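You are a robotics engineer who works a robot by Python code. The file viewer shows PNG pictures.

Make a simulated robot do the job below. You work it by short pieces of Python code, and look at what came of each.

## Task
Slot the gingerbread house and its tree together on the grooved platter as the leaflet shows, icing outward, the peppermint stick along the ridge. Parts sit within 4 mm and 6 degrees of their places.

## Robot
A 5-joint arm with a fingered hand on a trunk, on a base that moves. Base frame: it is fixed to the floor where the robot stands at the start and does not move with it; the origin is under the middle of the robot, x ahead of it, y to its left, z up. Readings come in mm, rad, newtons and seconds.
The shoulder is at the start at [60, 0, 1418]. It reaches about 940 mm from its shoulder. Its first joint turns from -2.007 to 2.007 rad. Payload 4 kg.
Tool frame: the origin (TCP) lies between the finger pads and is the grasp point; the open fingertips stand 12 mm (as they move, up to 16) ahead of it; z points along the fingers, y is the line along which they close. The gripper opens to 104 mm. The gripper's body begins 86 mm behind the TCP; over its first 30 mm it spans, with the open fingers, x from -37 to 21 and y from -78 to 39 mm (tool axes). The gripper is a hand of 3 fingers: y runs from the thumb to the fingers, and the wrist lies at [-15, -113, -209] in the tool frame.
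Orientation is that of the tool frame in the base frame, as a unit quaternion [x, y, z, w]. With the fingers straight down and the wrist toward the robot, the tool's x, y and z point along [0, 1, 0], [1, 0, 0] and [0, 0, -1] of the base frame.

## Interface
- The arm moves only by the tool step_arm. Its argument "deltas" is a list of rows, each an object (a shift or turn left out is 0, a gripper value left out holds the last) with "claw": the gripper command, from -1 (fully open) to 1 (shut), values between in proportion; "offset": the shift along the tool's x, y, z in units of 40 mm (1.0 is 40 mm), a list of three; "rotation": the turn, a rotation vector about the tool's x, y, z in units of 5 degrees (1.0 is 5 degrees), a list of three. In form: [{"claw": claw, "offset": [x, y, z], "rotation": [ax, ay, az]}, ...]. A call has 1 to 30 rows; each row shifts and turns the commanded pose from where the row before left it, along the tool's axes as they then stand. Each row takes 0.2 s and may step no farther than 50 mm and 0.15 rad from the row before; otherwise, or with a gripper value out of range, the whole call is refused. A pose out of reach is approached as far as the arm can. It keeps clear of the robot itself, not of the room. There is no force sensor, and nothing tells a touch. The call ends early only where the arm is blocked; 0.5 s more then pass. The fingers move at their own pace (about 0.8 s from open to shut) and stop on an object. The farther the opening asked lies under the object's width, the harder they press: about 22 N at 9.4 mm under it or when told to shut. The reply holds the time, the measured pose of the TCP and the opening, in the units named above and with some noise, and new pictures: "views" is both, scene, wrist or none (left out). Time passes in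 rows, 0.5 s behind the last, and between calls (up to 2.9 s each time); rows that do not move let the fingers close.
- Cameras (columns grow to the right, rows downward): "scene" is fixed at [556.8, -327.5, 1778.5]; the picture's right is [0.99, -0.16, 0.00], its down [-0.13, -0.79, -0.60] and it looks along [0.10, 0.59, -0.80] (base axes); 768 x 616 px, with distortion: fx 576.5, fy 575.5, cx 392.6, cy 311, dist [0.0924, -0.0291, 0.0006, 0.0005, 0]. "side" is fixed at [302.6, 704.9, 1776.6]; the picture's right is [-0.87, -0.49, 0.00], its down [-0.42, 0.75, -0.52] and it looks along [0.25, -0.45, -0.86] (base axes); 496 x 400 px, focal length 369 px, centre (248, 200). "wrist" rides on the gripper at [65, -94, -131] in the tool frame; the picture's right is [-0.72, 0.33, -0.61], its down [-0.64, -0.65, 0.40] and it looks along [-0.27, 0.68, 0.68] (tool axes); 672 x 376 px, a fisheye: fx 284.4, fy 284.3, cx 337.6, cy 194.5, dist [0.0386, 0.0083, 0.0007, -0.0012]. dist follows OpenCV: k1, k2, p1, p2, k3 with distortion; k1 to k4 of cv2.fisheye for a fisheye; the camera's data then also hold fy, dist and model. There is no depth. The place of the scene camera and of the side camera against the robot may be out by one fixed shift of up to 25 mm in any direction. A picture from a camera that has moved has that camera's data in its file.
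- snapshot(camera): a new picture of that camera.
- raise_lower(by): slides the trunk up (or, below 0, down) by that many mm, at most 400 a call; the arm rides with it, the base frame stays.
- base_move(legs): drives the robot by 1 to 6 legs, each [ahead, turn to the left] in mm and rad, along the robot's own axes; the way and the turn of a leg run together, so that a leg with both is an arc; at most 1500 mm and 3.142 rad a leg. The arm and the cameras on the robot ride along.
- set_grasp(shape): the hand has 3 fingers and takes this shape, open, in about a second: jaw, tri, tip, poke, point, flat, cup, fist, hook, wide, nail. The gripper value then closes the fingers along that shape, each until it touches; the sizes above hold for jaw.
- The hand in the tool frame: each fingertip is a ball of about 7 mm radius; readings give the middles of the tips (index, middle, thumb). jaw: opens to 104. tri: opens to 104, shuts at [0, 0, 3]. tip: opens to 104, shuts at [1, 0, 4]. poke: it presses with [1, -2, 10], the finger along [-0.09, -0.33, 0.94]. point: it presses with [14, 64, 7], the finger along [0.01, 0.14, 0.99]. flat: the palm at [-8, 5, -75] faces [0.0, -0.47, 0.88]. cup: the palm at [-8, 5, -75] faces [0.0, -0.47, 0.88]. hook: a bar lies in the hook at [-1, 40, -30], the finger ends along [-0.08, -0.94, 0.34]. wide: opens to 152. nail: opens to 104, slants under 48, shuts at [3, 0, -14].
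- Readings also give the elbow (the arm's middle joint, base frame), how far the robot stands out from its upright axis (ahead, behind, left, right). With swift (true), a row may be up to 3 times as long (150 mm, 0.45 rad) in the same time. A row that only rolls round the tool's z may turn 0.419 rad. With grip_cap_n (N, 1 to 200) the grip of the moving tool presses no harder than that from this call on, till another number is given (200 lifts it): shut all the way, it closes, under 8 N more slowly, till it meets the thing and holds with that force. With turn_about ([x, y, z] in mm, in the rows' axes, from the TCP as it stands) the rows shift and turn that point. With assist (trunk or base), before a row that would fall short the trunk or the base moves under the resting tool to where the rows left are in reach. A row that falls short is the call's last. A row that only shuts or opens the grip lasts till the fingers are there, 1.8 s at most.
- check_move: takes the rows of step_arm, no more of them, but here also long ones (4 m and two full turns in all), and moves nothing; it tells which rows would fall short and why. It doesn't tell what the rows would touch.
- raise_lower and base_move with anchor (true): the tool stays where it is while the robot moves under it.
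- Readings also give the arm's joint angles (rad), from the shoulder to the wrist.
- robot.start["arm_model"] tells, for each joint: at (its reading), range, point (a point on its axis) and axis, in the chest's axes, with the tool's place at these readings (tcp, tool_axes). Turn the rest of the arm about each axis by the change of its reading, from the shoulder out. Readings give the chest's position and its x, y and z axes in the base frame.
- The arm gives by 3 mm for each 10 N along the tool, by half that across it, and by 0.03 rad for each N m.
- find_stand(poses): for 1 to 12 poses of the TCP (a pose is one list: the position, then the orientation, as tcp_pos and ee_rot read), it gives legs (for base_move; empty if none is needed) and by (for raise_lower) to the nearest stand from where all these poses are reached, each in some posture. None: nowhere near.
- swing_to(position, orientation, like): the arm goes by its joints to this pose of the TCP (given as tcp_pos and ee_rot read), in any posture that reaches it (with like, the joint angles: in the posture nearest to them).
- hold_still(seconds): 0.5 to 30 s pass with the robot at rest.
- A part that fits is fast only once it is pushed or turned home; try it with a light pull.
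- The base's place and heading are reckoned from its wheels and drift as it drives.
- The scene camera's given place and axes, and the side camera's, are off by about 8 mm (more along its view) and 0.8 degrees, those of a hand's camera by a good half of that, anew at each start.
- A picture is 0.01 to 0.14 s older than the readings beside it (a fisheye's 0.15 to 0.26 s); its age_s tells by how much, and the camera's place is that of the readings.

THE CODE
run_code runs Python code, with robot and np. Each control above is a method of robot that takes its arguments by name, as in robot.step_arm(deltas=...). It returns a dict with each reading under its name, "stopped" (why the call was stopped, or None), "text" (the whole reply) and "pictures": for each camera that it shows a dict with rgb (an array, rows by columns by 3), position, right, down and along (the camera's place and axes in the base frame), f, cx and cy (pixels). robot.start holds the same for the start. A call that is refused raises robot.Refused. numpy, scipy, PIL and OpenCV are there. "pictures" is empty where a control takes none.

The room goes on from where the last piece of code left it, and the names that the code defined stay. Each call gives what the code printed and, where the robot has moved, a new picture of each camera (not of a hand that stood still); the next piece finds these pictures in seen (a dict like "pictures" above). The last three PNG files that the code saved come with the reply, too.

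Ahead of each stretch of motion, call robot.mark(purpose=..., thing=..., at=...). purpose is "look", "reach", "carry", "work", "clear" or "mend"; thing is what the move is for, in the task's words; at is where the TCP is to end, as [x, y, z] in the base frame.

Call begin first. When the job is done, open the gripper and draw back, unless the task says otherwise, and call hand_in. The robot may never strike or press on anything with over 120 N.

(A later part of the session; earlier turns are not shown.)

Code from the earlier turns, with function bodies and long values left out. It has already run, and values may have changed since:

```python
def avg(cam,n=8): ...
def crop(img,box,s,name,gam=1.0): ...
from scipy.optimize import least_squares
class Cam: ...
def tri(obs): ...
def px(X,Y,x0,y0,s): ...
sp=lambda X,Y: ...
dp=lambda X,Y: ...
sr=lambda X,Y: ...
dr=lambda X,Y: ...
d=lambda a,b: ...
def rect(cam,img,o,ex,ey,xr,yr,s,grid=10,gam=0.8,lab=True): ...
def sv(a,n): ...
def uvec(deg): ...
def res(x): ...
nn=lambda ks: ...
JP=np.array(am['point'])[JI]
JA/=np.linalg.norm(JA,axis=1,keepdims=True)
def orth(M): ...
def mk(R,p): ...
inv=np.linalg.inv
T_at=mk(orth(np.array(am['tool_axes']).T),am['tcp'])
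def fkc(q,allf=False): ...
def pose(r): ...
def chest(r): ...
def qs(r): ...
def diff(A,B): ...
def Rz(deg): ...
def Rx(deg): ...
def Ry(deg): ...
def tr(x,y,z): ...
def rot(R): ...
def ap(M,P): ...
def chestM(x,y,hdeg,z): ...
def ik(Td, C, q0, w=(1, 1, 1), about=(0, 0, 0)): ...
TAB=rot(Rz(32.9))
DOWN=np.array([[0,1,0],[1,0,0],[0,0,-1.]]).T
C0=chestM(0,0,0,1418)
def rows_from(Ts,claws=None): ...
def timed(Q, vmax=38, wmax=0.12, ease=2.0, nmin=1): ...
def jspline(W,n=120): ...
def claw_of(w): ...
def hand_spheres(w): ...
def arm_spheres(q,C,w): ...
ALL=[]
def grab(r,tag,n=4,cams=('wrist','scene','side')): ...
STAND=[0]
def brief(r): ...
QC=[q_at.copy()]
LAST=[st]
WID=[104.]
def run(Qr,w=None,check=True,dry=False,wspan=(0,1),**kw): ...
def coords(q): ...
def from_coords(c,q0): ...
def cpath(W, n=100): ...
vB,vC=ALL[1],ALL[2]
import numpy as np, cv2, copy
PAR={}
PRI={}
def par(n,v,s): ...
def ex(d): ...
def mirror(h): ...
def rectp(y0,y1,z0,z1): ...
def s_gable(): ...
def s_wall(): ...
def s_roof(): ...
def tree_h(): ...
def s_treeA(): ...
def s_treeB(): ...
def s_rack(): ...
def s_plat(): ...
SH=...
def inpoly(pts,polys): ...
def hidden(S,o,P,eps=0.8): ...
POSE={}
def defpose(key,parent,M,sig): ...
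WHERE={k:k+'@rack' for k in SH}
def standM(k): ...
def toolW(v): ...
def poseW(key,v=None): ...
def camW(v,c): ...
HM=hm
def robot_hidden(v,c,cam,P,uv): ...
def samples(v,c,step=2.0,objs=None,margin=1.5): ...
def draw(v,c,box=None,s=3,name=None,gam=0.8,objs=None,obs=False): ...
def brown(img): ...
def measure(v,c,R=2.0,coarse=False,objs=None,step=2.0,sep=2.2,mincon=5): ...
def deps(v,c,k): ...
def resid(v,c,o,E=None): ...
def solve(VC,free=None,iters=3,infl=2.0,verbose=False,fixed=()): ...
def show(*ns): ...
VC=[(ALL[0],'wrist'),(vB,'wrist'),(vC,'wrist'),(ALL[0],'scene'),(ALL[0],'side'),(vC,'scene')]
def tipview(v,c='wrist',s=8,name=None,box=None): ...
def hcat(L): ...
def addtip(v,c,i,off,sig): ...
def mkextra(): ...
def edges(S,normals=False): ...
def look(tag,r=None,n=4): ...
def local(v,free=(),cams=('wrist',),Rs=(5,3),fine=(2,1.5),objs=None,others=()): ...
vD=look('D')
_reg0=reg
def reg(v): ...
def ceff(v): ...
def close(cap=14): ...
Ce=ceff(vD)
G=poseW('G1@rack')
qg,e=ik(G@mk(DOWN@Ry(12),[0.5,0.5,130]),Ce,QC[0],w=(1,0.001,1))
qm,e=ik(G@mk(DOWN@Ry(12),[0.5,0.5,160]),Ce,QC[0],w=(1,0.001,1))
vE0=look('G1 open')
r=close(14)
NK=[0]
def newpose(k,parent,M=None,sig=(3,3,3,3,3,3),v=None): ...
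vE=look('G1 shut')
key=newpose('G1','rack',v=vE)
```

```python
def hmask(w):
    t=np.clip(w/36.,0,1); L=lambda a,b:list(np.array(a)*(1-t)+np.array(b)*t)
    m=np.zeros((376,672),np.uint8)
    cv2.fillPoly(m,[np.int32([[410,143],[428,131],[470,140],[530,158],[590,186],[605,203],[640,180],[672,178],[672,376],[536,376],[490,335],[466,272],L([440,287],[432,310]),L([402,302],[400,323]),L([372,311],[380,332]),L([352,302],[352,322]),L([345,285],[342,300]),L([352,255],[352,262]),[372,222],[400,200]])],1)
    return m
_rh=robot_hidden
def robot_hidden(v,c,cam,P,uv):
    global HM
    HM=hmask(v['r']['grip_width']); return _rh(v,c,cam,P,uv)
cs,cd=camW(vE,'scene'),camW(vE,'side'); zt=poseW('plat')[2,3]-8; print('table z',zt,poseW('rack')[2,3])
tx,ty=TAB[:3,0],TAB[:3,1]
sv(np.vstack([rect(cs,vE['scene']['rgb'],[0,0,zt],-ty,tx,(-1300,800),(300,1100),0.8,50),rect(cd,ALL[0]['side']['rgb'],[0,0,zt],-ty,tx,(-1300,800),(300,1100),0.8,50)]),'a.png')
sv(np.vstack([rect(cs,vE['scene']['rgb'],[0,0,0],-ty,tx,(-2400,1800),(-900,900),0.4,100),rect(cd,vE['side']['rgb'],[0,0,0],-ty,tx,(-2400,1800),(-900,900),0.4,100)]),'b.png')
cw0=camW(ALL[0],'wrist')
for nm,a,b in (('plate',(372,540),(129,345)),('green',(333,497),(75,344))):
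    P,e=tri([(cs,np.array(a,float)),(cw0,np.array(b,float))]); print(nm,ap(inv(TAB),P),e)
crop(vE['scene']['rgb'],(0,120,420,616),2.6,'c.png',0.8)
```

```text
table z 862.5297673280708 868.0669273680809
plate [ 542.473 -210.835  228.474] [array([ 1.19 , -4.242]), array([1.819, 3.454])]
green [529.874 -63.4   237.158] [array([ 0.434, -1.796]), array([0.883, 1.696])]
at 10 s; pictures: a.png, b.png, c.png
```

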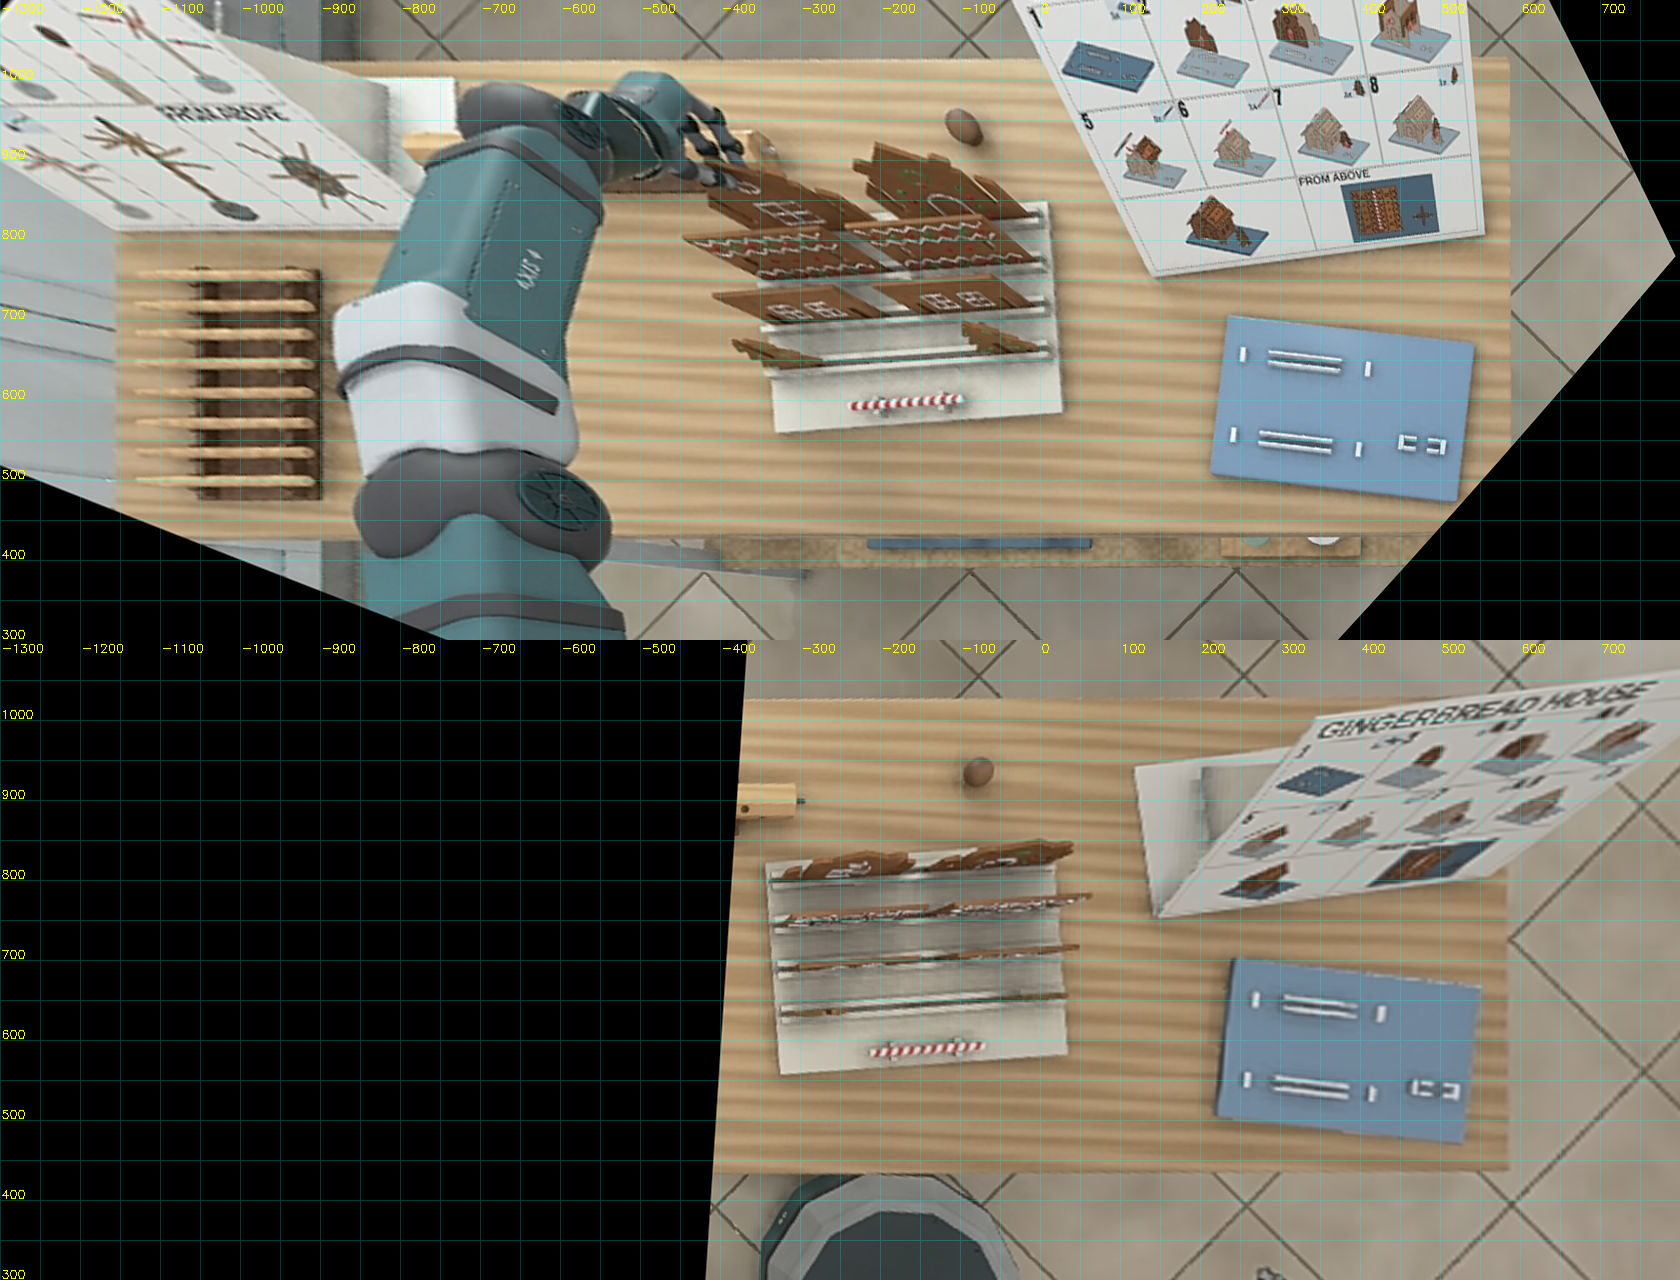

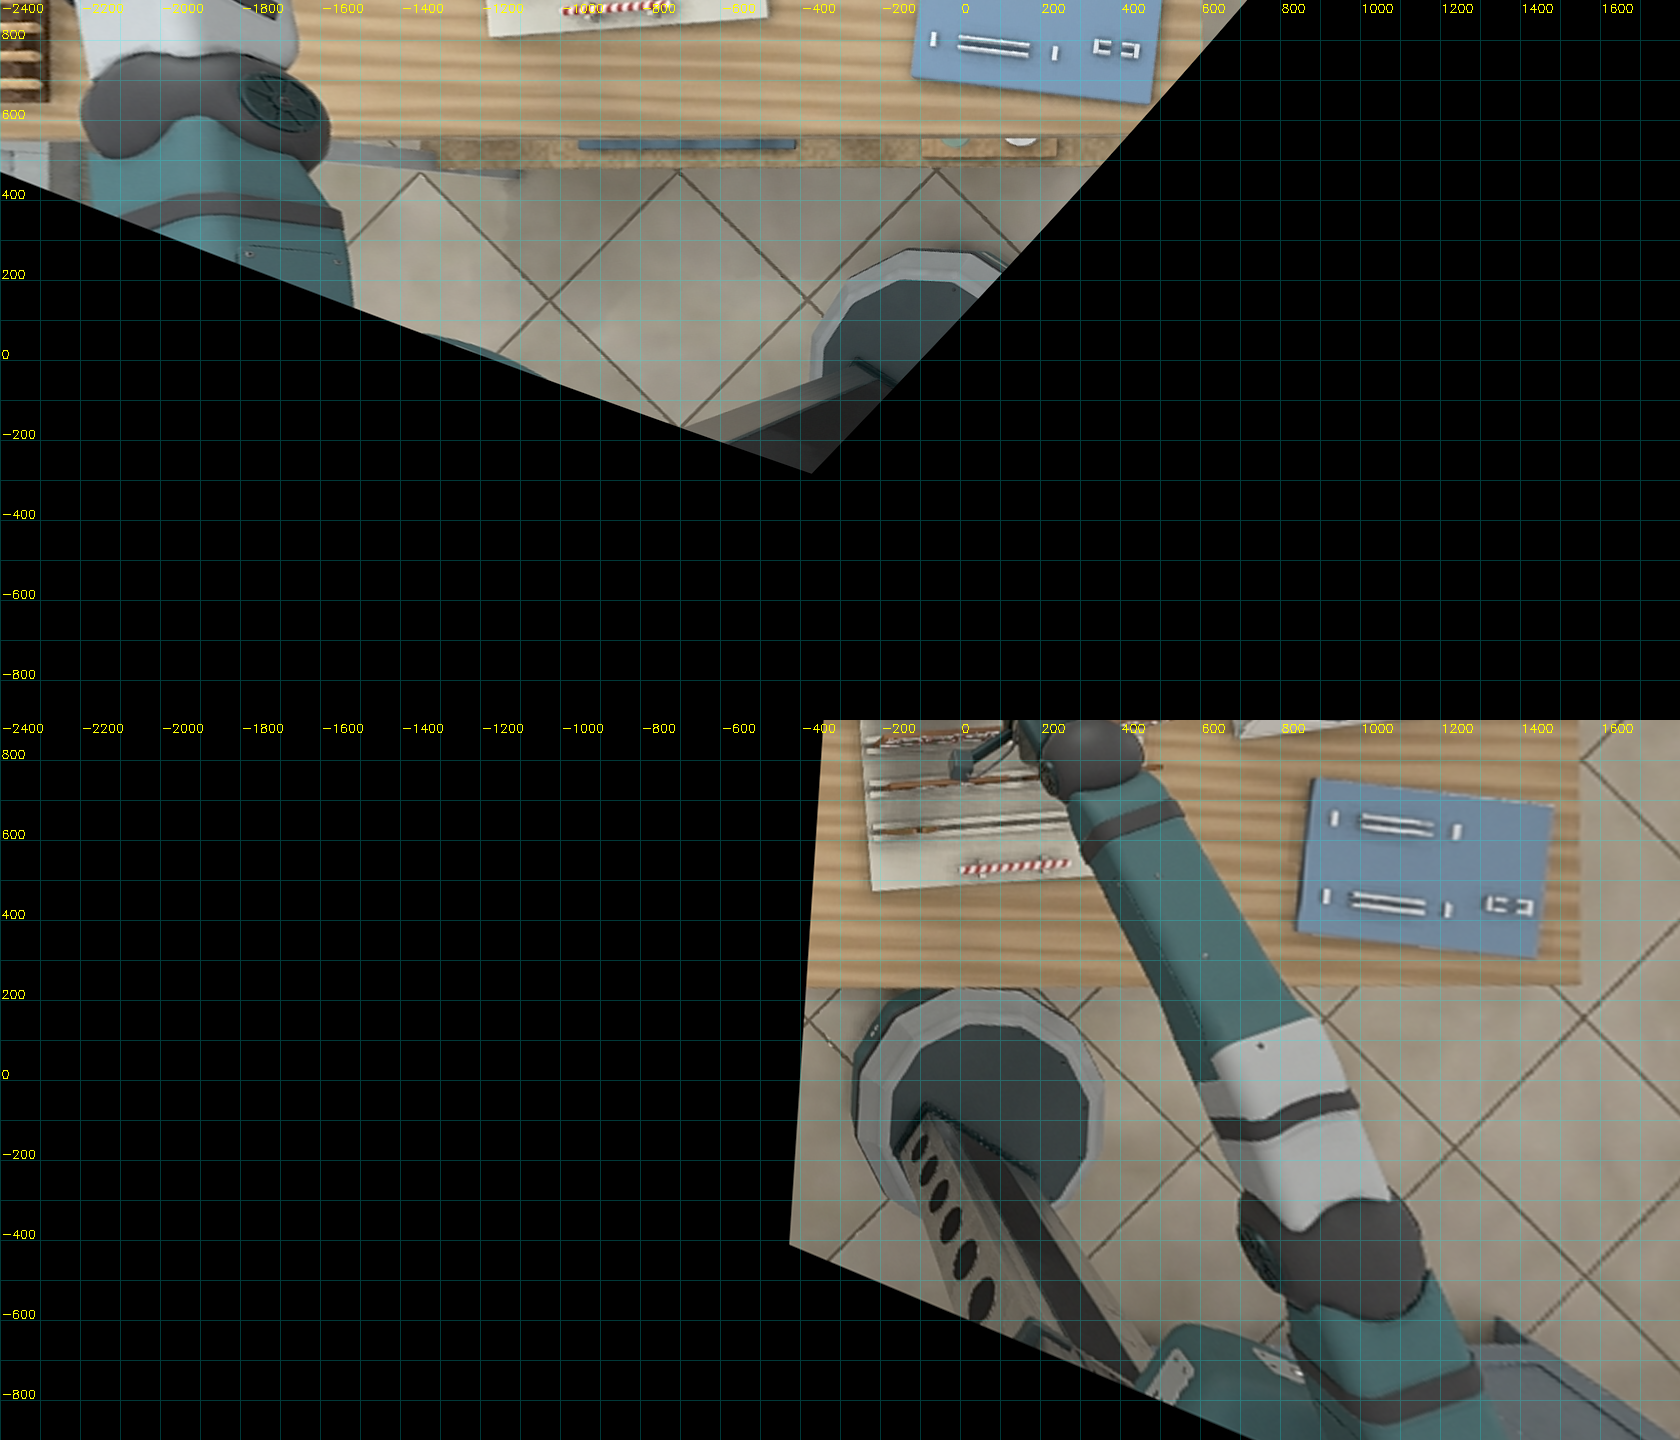

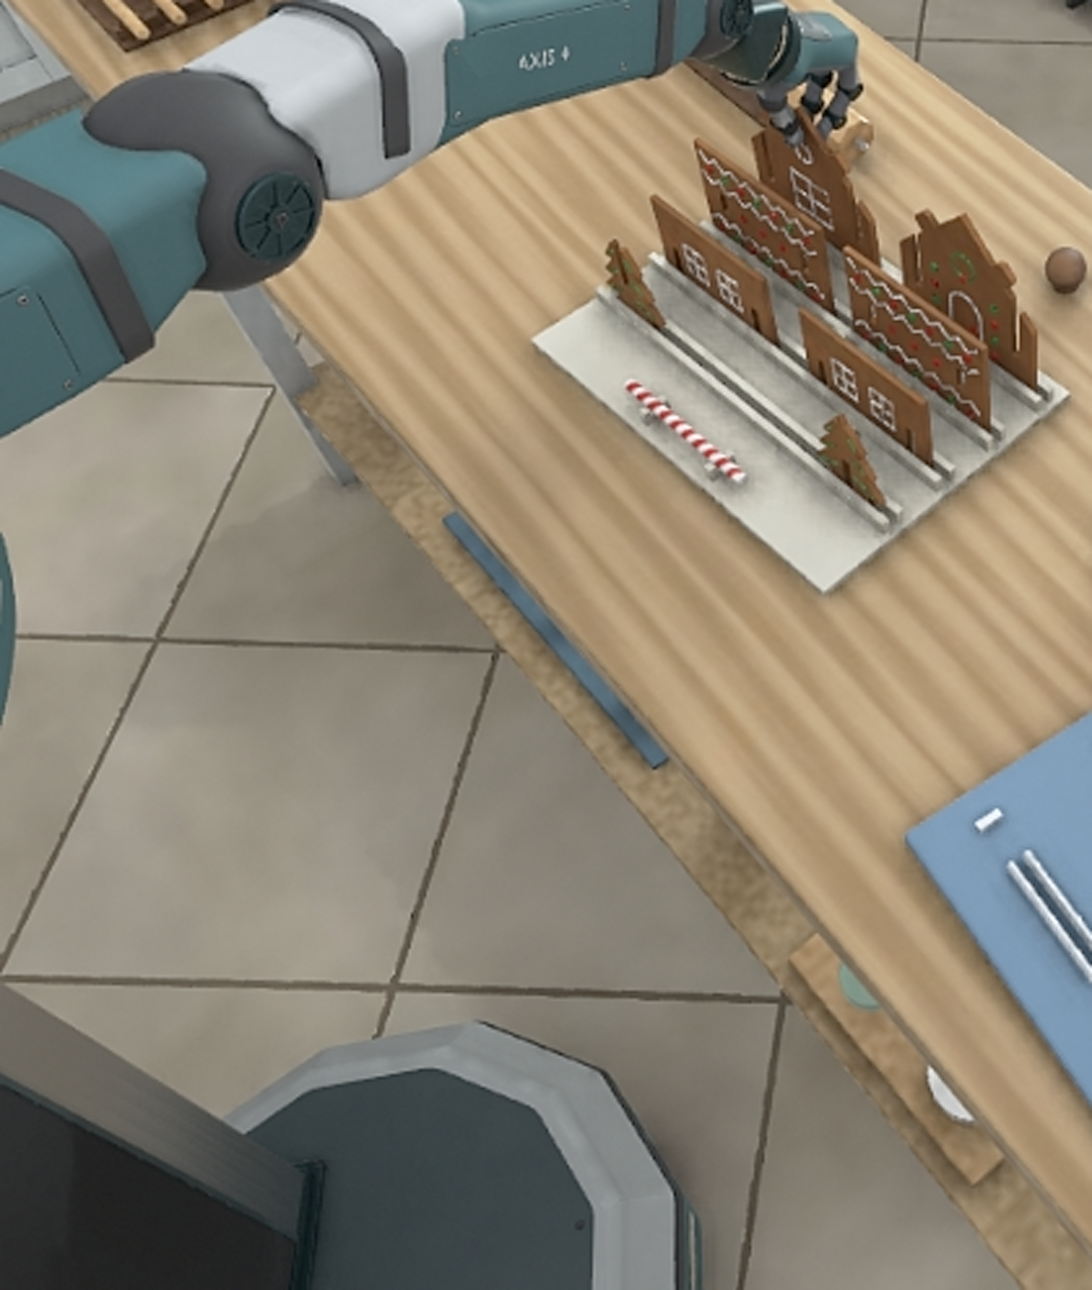

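```python
def sdf_poly(p2,polys):
    d=np.full(len(p2),1e9)
    for p in polys:
        q=np.roll(p,-1,0); e=q-p; w=p2[:,None]-p; t=np.clip((w*e).sum(-1)/((e*e).sum(-1)+1e-12),0,1); d=np.minimum(d,np.linalg.norm(w-t[...,None]*e,axis=-1).min(1))
    return np.where(inpoly(p2,polys),-d,d)
def sdf(S,P):
    D=np.full(len(P),1e9)
    for x0,x1,polys,use in S:
        a=np.maximum(x0-P[:,0],P[:,0]-x1); b=sdf_poly(P[:,1:],polys); D=np.minimum(D,np.where((a<0)&(b<0),np.maximum(a,b),np.hypot(np.maximum(a,0),np.maximum(b,0))))
    return D
def leafM(bl,br,tl):
    bl,br,tl=[np.array(a,float) for a in(bl,br,tl)]; y=bl-br; L=np.linalg.norm(y); y/=L; z=tl-bl; z-=y*(z@y); h=np.linalg.norm(z); z/=h
    return TAB@mk(np.c_[np.cross(y,z),y,z],br),[(-4,150,[rectp(-5,L+5,0,h+5)],1)]
OBST={'leaflet':leafM([752,-143,862],[806,-555,862],[895,-124,1118]),'leaflet2':leafM([812,1155,862],[812,740,862],[940,1155,1130]),
 'table':(TAB,[(432,1028,[rectp(-585,1155,700,zt)],1)]),'pole':(TAB,[(860,925,[rectp(290,720,zt,zt+60)],1)]),'disc':(TAB,[(490,670,[rectp(620,810,zt,zt+70)],1)]),'pegs':(TAB,[(470,770,[rectp(890,1100,zt,zt+45)],1)])}
def solids():
    D=dict(OBST)
    for k,key in WHERE.items():
        if POSE[key][0]!='tool': D[k]=(poseW(key),SH[k]())
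    return D
def partpts(k,step=8):
    A,B=edges(SH[k]()); return np.vstack([np.linspace(a,b,max(2,int(np.linalg.norm(b-a)/step)+1)) for a,b in zip(A,B)])
def clear(QC_list,w,held=None,H=None,lim=40,skip=()):
    So=solids(); res={}; pp=ap(H,partpts(held)) if held else None
    for i,(q,C) in enumerate(QC_list):
        S=arm_spheres(q,C,w); Tt=C@fkc(q)
        for k,(M,Sd) in So.items():
            if k==held or k in skip: continue
            Mi=inv(M); dd=sdf(Sd,ap(Mi,S[:,:3]))-S[:,3]; j=dd.argmin()
            if dd[j]<res.get('hand-'+k,(lim,))[0]: res['hand-'+k]=(round(float(dd[j]),1),i,int(j))
            if held:
                d_=sdf(Sd,ap(Mi@Tt,pp)).min()
                if d_<res.get('part-'+k,(lim,))[0]: res['part-'+k]=(round(float(d_),1),i)
    return res
def basepose(r=None):   # true pose in the table frame: X, Y, heading (deg)
    r=r or LAST[0]; x,y,h=r['robot x, y, heading']; M=inv(TAB)@standM(STAND[0])@chestM(x,y,np.degrees(h),0); return np.array([M[0,3],M[1,3],np.degrees(np.arctan2(M[1,0],M[0,0]))])
def drive(b,legs,n=12):
    out=[np.array(b,float)]
    for s_,t_ in legs:
        x,y,h=out[-1]; hr=np.radians(h)
        for f in np.arange(1,n+1)/n:
            a=t_*f; L=s_*f*np.sinc(a/2/np.pi); out.append(np.array([x+L*np.cos(hr+a/2),y+L*np.sin(hr+a/2),h+np.degrees(a)]))
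    return np.array(out)
def basegap(P):
    h=np.radians(P[:,2]); g=[]
    for off,r_ in ((0,298),(215,115),(-215,115)):
        x=P[:,0]-np.sin(h)*off; y=P[:,1]+np.cos(h)*off; g.append(np.hypot(np.maximum(455-x,0),np.maximum(-562-y,0))-r_); g.append(x+600-r_)
    return np.min(g,0)
WR=(inv(T_at)@np.r_[JP[3],1])[:3]; AX=T_at[:3,:3].T@JA[4]
def standline(Tw_,back=False):
    Tt=inv(TAB)@Tw_; w=ap(Tt,WR); a=Tt[:3,:3]@AX; u=a[:2]/np.linalg.norm(a[:2])*(-1 if back else 1); return w,u
def plan_base(Tw_,back,drange,inits,b=None,gap=25,q1max=103,hpref=None,dpref=None):
    b=basepose() if b is None else b; w,u=standline(Tw_,back); az=np.degrees(np.arctan2(u[1],u[0])); best=None
    def f(x):
        legs=x.reshape(-1,2)*[500,1]; P=drive(b,legs); e=P[-1]; sh=e[:2]+60*uvec(e[2])[:2]; dv=w[:2]-sh; dist=dv@u; lat=dv[0]*u[1]-dv[1]*u[0]; q1=(az-e[2]+180)%360-180
        return np.r_[lat*3,max(0,dist-drange[1])*3,max(0,drange[0]-dist)*3,max(0,abs(q1)-q1max)*10,np.maximum(0,gap-basegap(P))*1.5,np.sqrt(np.abs(legs[:,0])+1)*0.15,legs[:,1]*2.0,0 if hpref is None else (e[2]-hpref)*0.15,0 if dpref is None else (dist-dpref)*0.1]
    for x0 in inits:
        s_=least_squares(f,(np.array(x0,float)/[500,1]).ravel())
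        if best is None or s_.cost<best.cost: best=s_
    legs=best.x.reshape(-1,2)*[500,1]; P=drive(b,legs); e=P[-1]; sh=e[:2]+60*uvec(e[2])[:2]
    print('legs',legs.round(3).tolist(),'end',e.round(1),'az',round(az,1),'wrist dist',round((w[:2]-sh)@u),'wrist z',round(w[2]),'lat',round(f(best.x)[0]/3,1),'gap',basegap(P).min().round(0))
    return legs,P
def chestT(e,z): return TAB@chestM(e[0],e[1],e[2],z)
HG=inv(toolW(vE))@poseW(WHERE['G1'],vE)
PAR['groove'][0]=49.7; 
Gd=poseW('plat')@mk(Rz(180),[49.7,0,0]); Tp=Gd@inv(HG)
print(basepose())
legs,P=plan_base(Tp,True,(600,645),[[[200,-1],[200,0.6]],[[100,-1],[300,0.3]]],hpref=-70)
Cp=chestT(P[-1],1340)
for dz in (0,60,120):
    q,e=ik(tr(0,0,dz)@Tp,Cp,[-1.3,1.2,0.8,1.7,-2.7]); print(q,e,clear([(q,Cp)],3,'G1',HG,lim=80))
```

```text
[ -1.23   -1.348 -32.843]
legs [[0.0, -0.666], [346.568, 0.0]] end [ 111.8 -329.   -71. ] az 8.5 wrist dist 631 wrist z 1204 lat 0.0 gap 25.0
[-1.388  1.276  0.992  1.529 -2.806] [ 0.    -0.    -0.     0.     0.001 -0.001] {'part-table': (8.0, 0), 'part-plat': (-0.0, 0)}
[-1.388  1.147  1.064  1.586 -2.806] [ 0.    -0.    -0.     0.     0.001 -0.001] {'part-table': (68.0, 0), 'part-plat': (50.0, 0)}
[-1.388  1.037  1.094  1.666 -2.806] [ 0.    -0.    -0.     0.     0.001 -0.001] {}
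at 10 s; pictures: none, as the robot has not moved
```

```python
robot.mark(purpose='carry',thing='gingerbread house: back gable',at=Tp[:3,3].tolist())
Ce=ceff(vE); T0=toolW(vE)
def upq(T0,Ce,d,q0,w=(1,1,1)):
    q,e=ik(tr(*d)@T0,Ce,q0,w=w); return q
ws=[QC[0]]+[upq(T0,Ce,[0,0,z],QC[0]) for z in (30,80,135)]
Q=cpath(ws); Qr=timed(Q,vmax=22,ease=2.5)
newpose('G1','tool',v=vE,sig=(4,4,4,4,4,4))
print(clear([(q,Ce) for q in Qr],3,'G1',HG,lim=30))
r=run(Qr)
vF=look('G1 lifted'); key=newpose('G1','tool',v=vF,sig=(4,4,4,4,4,4)); local(vF,free=[key],cams=('wrist','scene','side'),Rs=(6,3))
HG=inv(toolW(vF))@poseW(key,vF); print('tool in G1',inv(HG)[:3])
draw(vF,'wrist',(130,160,420,376),6,'a.png'); draw(vF,'scene',['G1'],0,'b.png');
```

```text
{'part-table': (5.7, 0), 'part-rack': (0.1, 0)}
9 rows; check: None
t 12.4 stopped None tcp [536.1, 649.9, 1130.2] w 0.8 tips [[7.3, 6.1, 4.8], [-11.2, 7.6, 3.0], [0.2, -9.2, 2.5]] q [-0.908  1.251  0.641  0.586  0.335] base [-0.3, -1.8, 0.001] chest [-0.4, 0.6, 1340.5]
{"joints allow a turn about the tool's z of": [0.0, 0.0]}
 q err (deg) [-0.159  0.367 -0.573  0.502  0.103]
G1 lifted wrist 893 med|r| 0.16; G1 lifted scene 1150 med|r| 0.08; G1 lifted side 540 med|r| 0.17; 
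G1@tool3 [-3.53 -2.42  0.87 -1.01  1.93  3.32] +- [0.1  0.13 0.24 0.08 0.06 0.07]
v6 [ 0.04 -0.37  1.55  0.1   0.01  0.16] +- [0.22 0.13 0.3  0.03 0.05 0.03]
tool in G1 [[  0.056   0.998   0.028   1.841]
 [  0.974  -0.061   0.217   0.91 ]
 [  0.219   0.015  -0.976 128.725]]
at 12 s; pictures: scene, wrist, side, a.png, b.png
```

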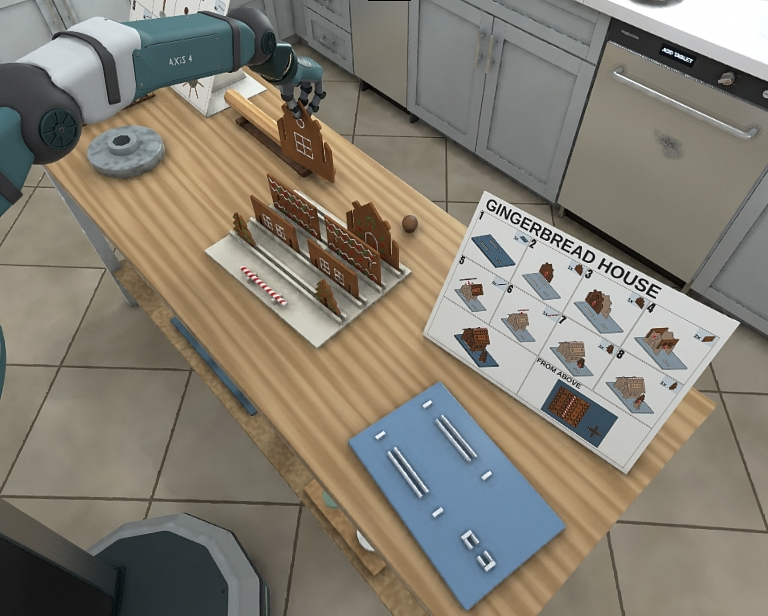

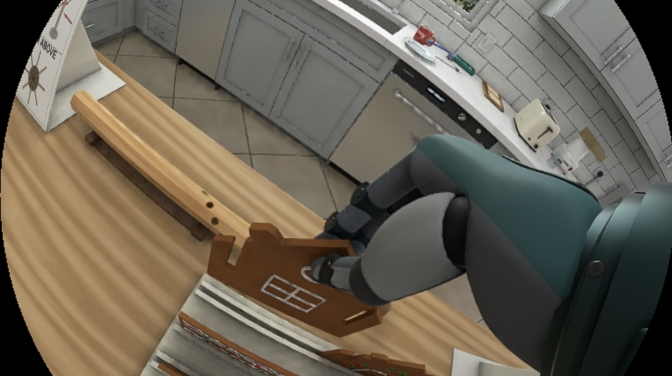

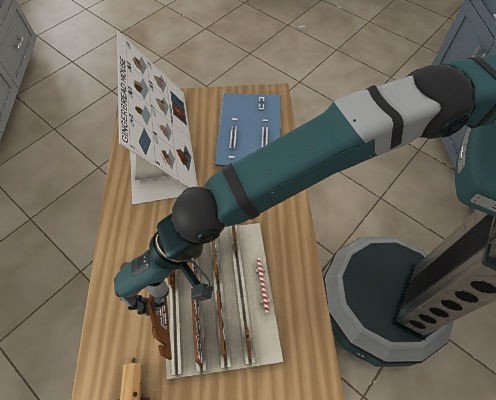

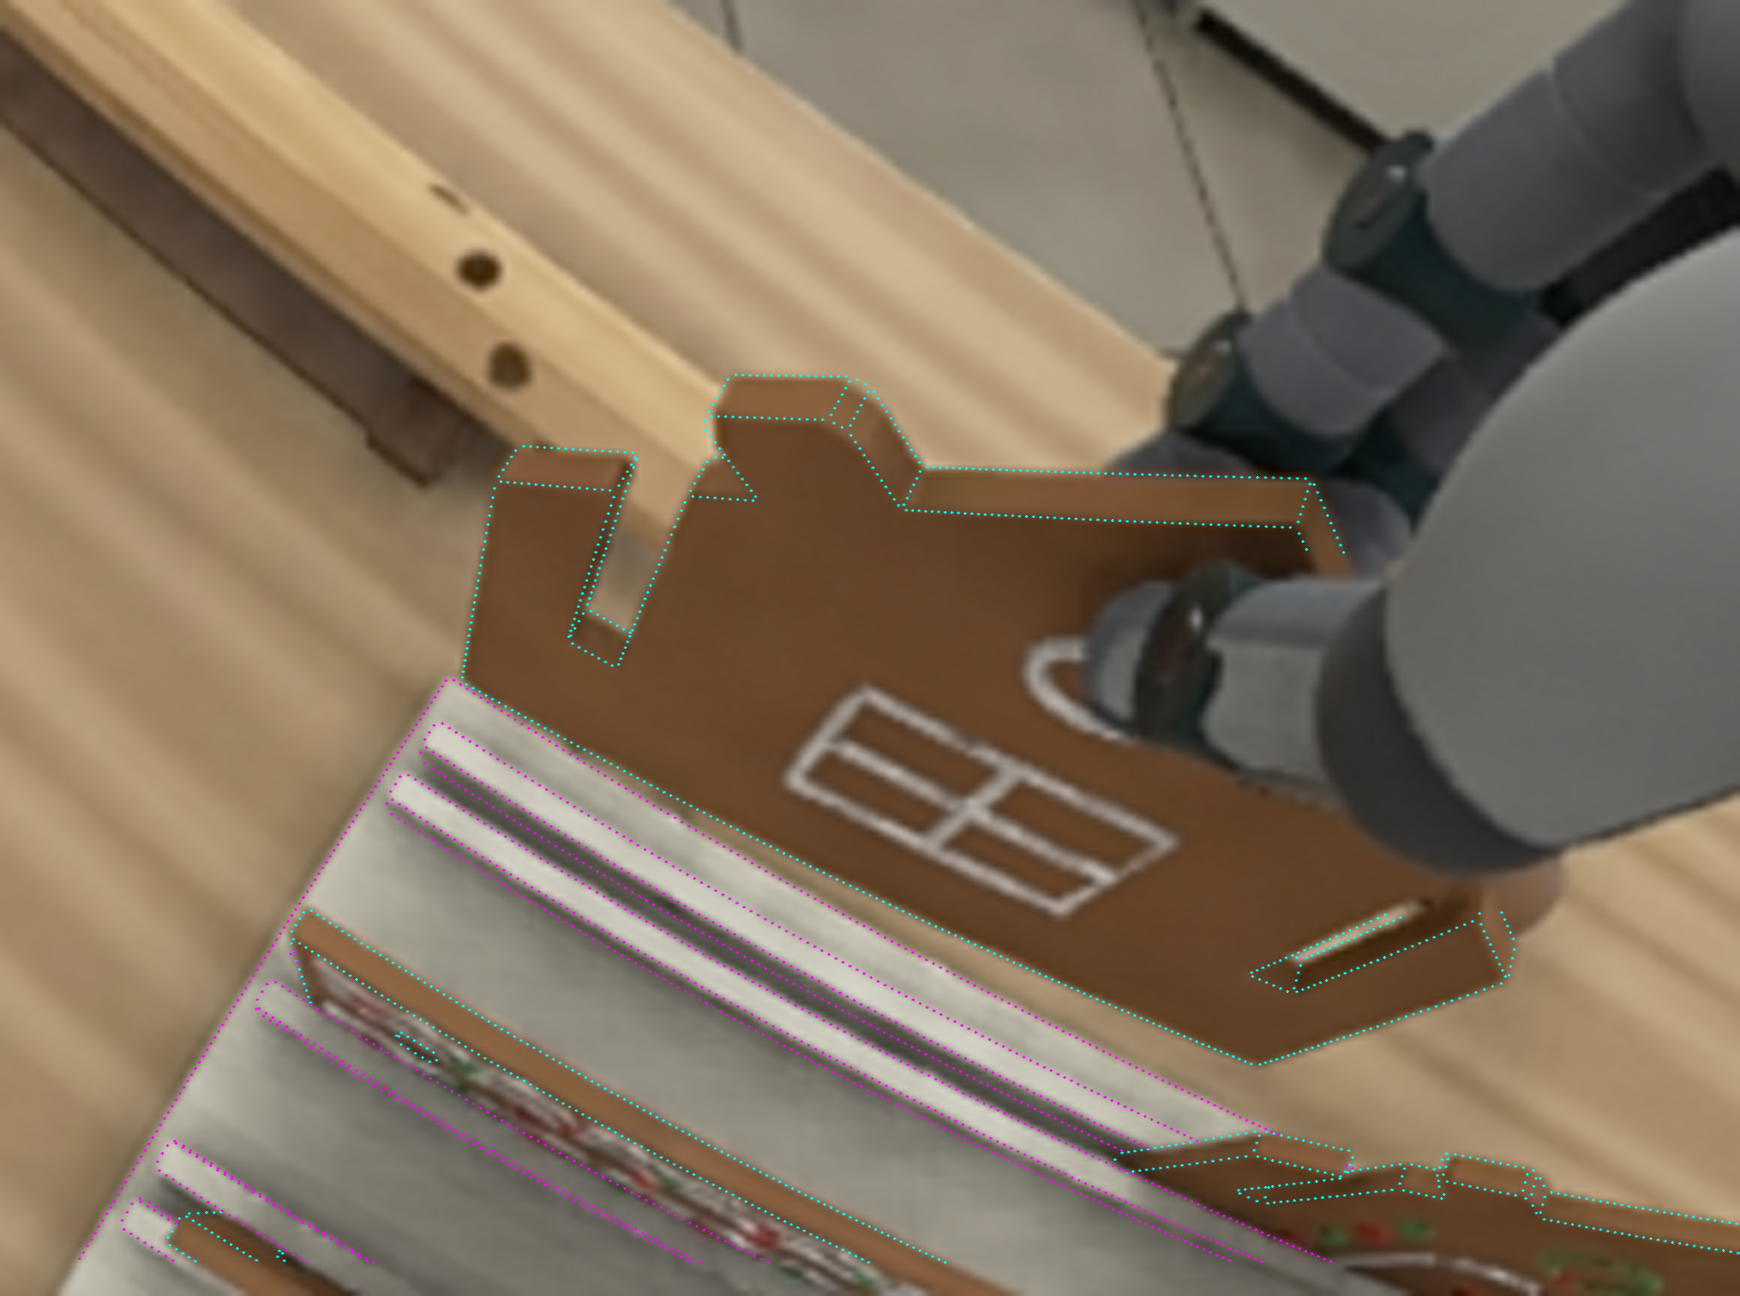

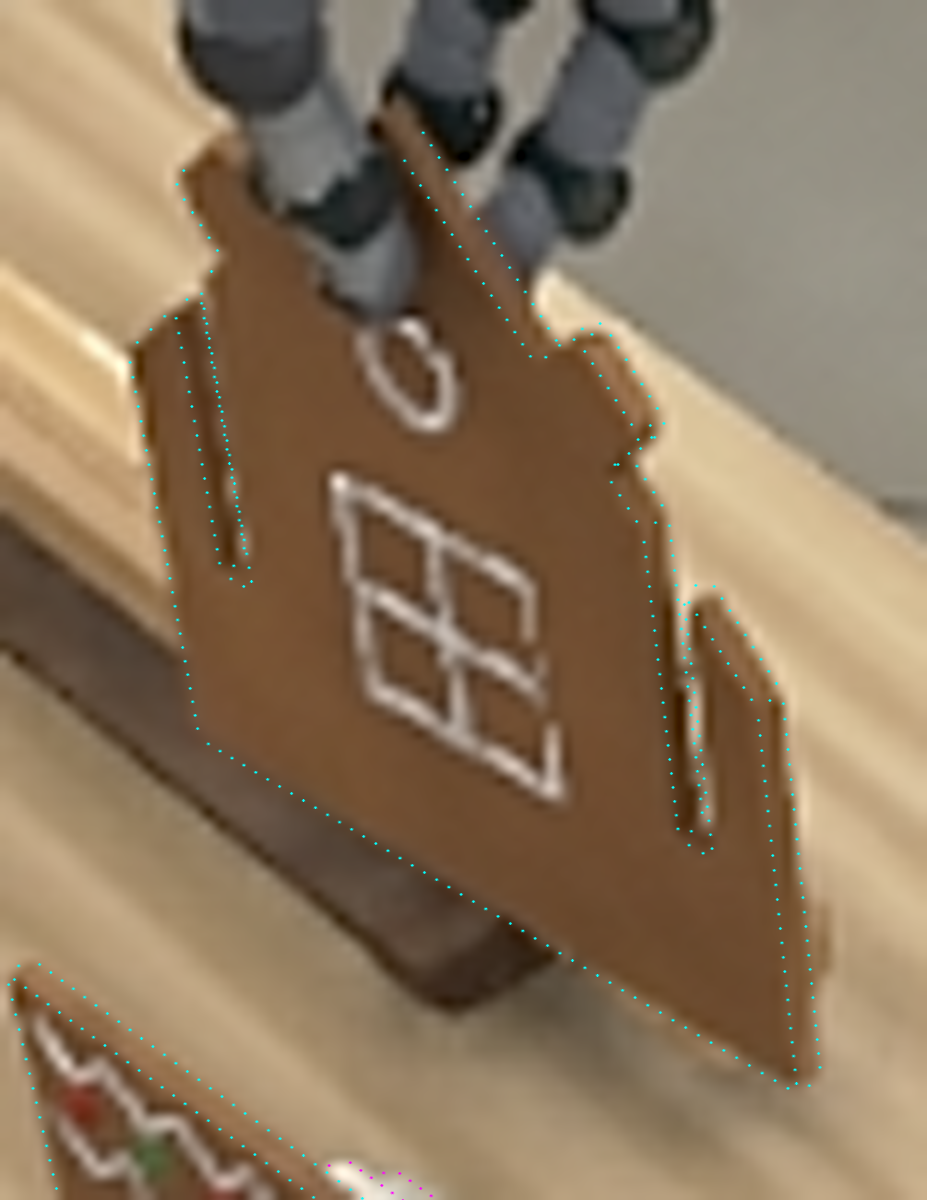

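```python
VC+=[(vF,'wrist'),(vF,'scene'),(vF,'side')]
solve(VC,verbose=True,iters=2); show('mount','rack','plat','gable','thick','slot','scene','side',WHERE['G1'])
HG=inv(toolW(vF))@poseW(WHERE['G1'],vF); Tp=Gd@inv(HG)
legs,P=plan_base(Tp,True,(600,648),[[[200,-1],[200,0.6]],[[0,-.7],[300,0.]]],hpref=-70,gap=35)
Cp=chestT(P[-1],1340)
qcarry,e=ik(tr(0,0,120)@poseW('plat')@tr(-25,0,0)@inv(poseW('plat'))@Tp,Cp,[-1.3,1.2,0.8,1.7,-2.7],w=(1,1,0.01)); print(qcarry,e)
Ce=ceff(vF)
c0=coords(QC[0]);c1=coords(qcarry); cm=c0*0.6+c1*0.4; cm[2]=c0[2]+30; cm[3:]=c0[3:]*0.8+c1[3:]*0.2
Q=cpath([QC[0],('c',cm),qcarry]); Qr=timed(Q,wmax=0.14); print(len(Qr))
print(clear([(q,Ce) for q in Qr],3,'G1',HG,lim=80))
print(clear([(qcarry,chestT(e_,1340)) for e_ in P],3,'G1',HG,lim=80))
print(np.array([ap(inv(TAB),(Ce@fkc(q))[:3,3]) for q in Qr[::3]]).round(0)); run(Qr,dry=True)['text']
```

```text
start wrist 338 med|r| 0.15; B wrist 1562 med|r| 0.11; C wrist 646 med|r| 0.15; start scene 1085 med|r| 0.08; start side 903 med|r| 0.18; C scene 1075 med|r| 0.07; D wrist 835 med|r| 0.13; G1 open wrist 927 med|r| 0.14; G1 lifted wrist 893 med|r| 0.14; G1 lifted scene 1150 med|r| 0.08; G1 lifted side 540 med|r| 0.15; 
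mount [ 2.21 -3.28  1.87 -0.22 -0.01  0.43] +- [0.4  0.45 0.79 0.08 0.08 0.08]
rack [ 5.45  1.71 -0.68  0.01 -0.01  0.23] +- [0.65 0.6  0.82 0.02 0.02 0.1 ]
plat [ 5.27  0.26  0.98 -0.    0.   -0.21] +- [2.42 2.4  0.86 0.02 0.02 0.11]
gable [ 73.21 149.24  76.03  54.67  39.59  42.94  61.49  13.61] +- [0.13 0.36 0.31 0.1  0.48 0.14 0.2  0.1 ]
thick [5.62] +- [0.04]
slot [3.89] +- [0.06]
scene [ 1.61 10.33  1.5  -0.03  0.28  0.05] +- [2.15 1.51 1.74 0.08 0.07 0.1 ]
side [ 4.33 11.92 -3.5  -0.01  0.17 -0.09] +- [1.66 1.51 1.43 0.1  0.1  0.1 ]
G1@tool3 [-3.46 -2.49  0.98 -1.01  2.04  3.32] +- [0.5  0.4  0.79 0.1  0.12 0.12]
legs [[0.0, -0.68], [321.4, 0.019]] end [ 102.1 -305.7  -70.7] az 5.8 wrist dist 648 wrist z 1198 lat 0.0 gap 35.0
[-1.347  1.023  1.142  1.673 -2.794] [ 0.    -0.    -0.     0.     0.    -0.698]
31
{'part-G2': (54.9, 0), 'part-R1': (55.9, 2), 'part-R2': (32.0, 2), 'part-W2': (60.8, 4), 'part-TA': (63.5, 5)}
{}
[[ 803.  255. 1131.]
 [ 747.  261. 1146.]
 [ 672.  269. 1160.]
 [ 619.  275. 1162.]
 [ 576.  279. 1160.]
 [ 540.  283. 1158.]
 [ 508.  286. 1153.]
 [ 480.  289. 1147.]
 [ 456.  292. 1138.]
 [ 435.  294. 1127.]
 [ 422.  295. 1119.]]
30 rows; check: None
at 12 s; pictures: scene, wrist, side
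```

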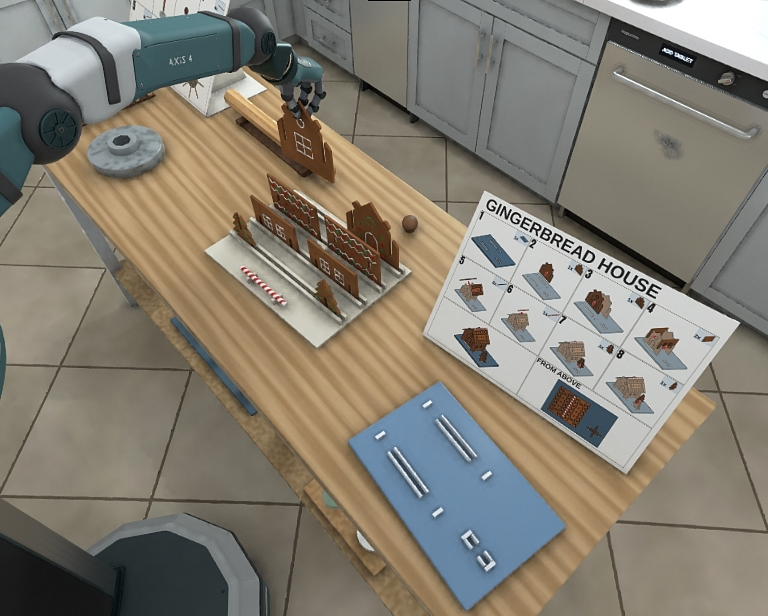

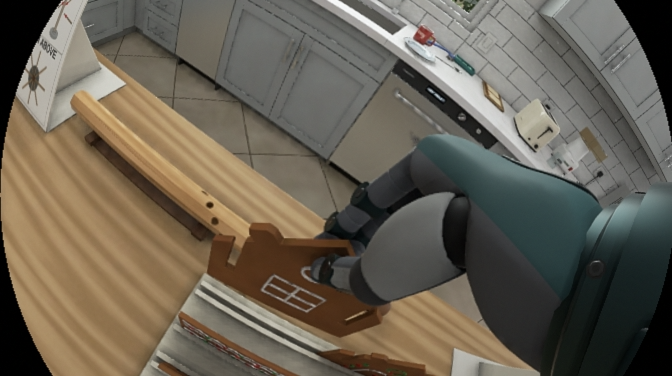

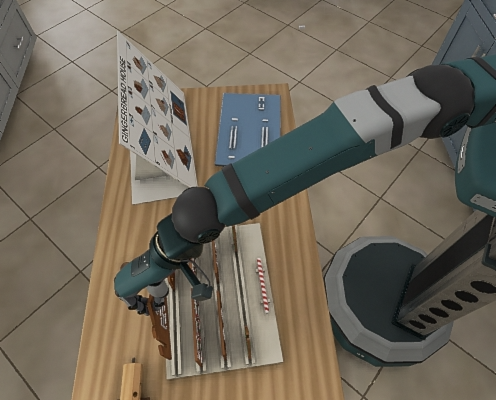

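```python
r=run(Qr)
def inhand(tag,k,cams=('wrist','scene','side'),free=(),Rs=(6,3),sig=(4,4,4,4,4,4),**kw):
    v=look(tag); key=newpose(k,'tool',v=v,sig=sig); local(v,free=[key]+list(free),cams=cams,Rs=Rs,**kw)
    H=inv(toolW(v))@poseW(key,v); print('tool in',k,inv(H)[:3]); return v,H
vG,HG=inhand('G1 turned','G1')
print('cmd vs seen',diff(chestM(0,0,0,1340)@fkc(QC[0]),toolW(vG)),'reading vs seen',diff(pose(vG['r']),toolW(vG)))
draw(vG,'wrist',(130,160,420,376),6,'a.png'); draw(vG,'scene',['G1'],0,'b.png');
```

```text
30 rows; check: None
t 18.8 stopped None tcp [194.7, 476.9, 1116.6] w 0.0 tips [[5.8, 4.7, 3.5], [-10.7, 6.9, 3.3], [-1.0, -9.8, 3.3]] q [-1.347  1.026  1.143  1.67  -2.796] base [-0.3, -1.8, 0.001] chest [-0.6, 0.7, 1340.5]
{"joints allow a turn about the tool's z of": [0.0, 0.0]}
 q err (deg) [-0.01   0.185  0.077 -0.198 -0.131]
G1 turned wrist 701 med|r| 0.16; G1 turned scene 1186 med|r| 0.08; G1 turned side 936 med|r| 0.17; 
G1@tool4 [ 1.17  3.1  -0.85  1.6  -0.77  1.28] +- [0.1  0.13 0.26 0.08 0.06 0.07]
v7 [ 4.53 -0.77 -0.65  0.02  0.3   0.27] +- [0.32 0.24 0.33 0.04 0.04 0.04]
tool in G1 [[  0.08    0.997   0.021   2.101]
 [  0.978  -0.083   0.19    1.47 ]
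 [  0.191   0.006  -0.982 129.459]]
cmd vs seen [ 2.074 -0.071 -1.169  0.033 -0.185 -0.117] reading vs seen [ 2.851 -0.841  1.378  0.079 -0.229 -0.33 ]
at 19 s; pictures: scene, wrist, side, a.png, b.png
```

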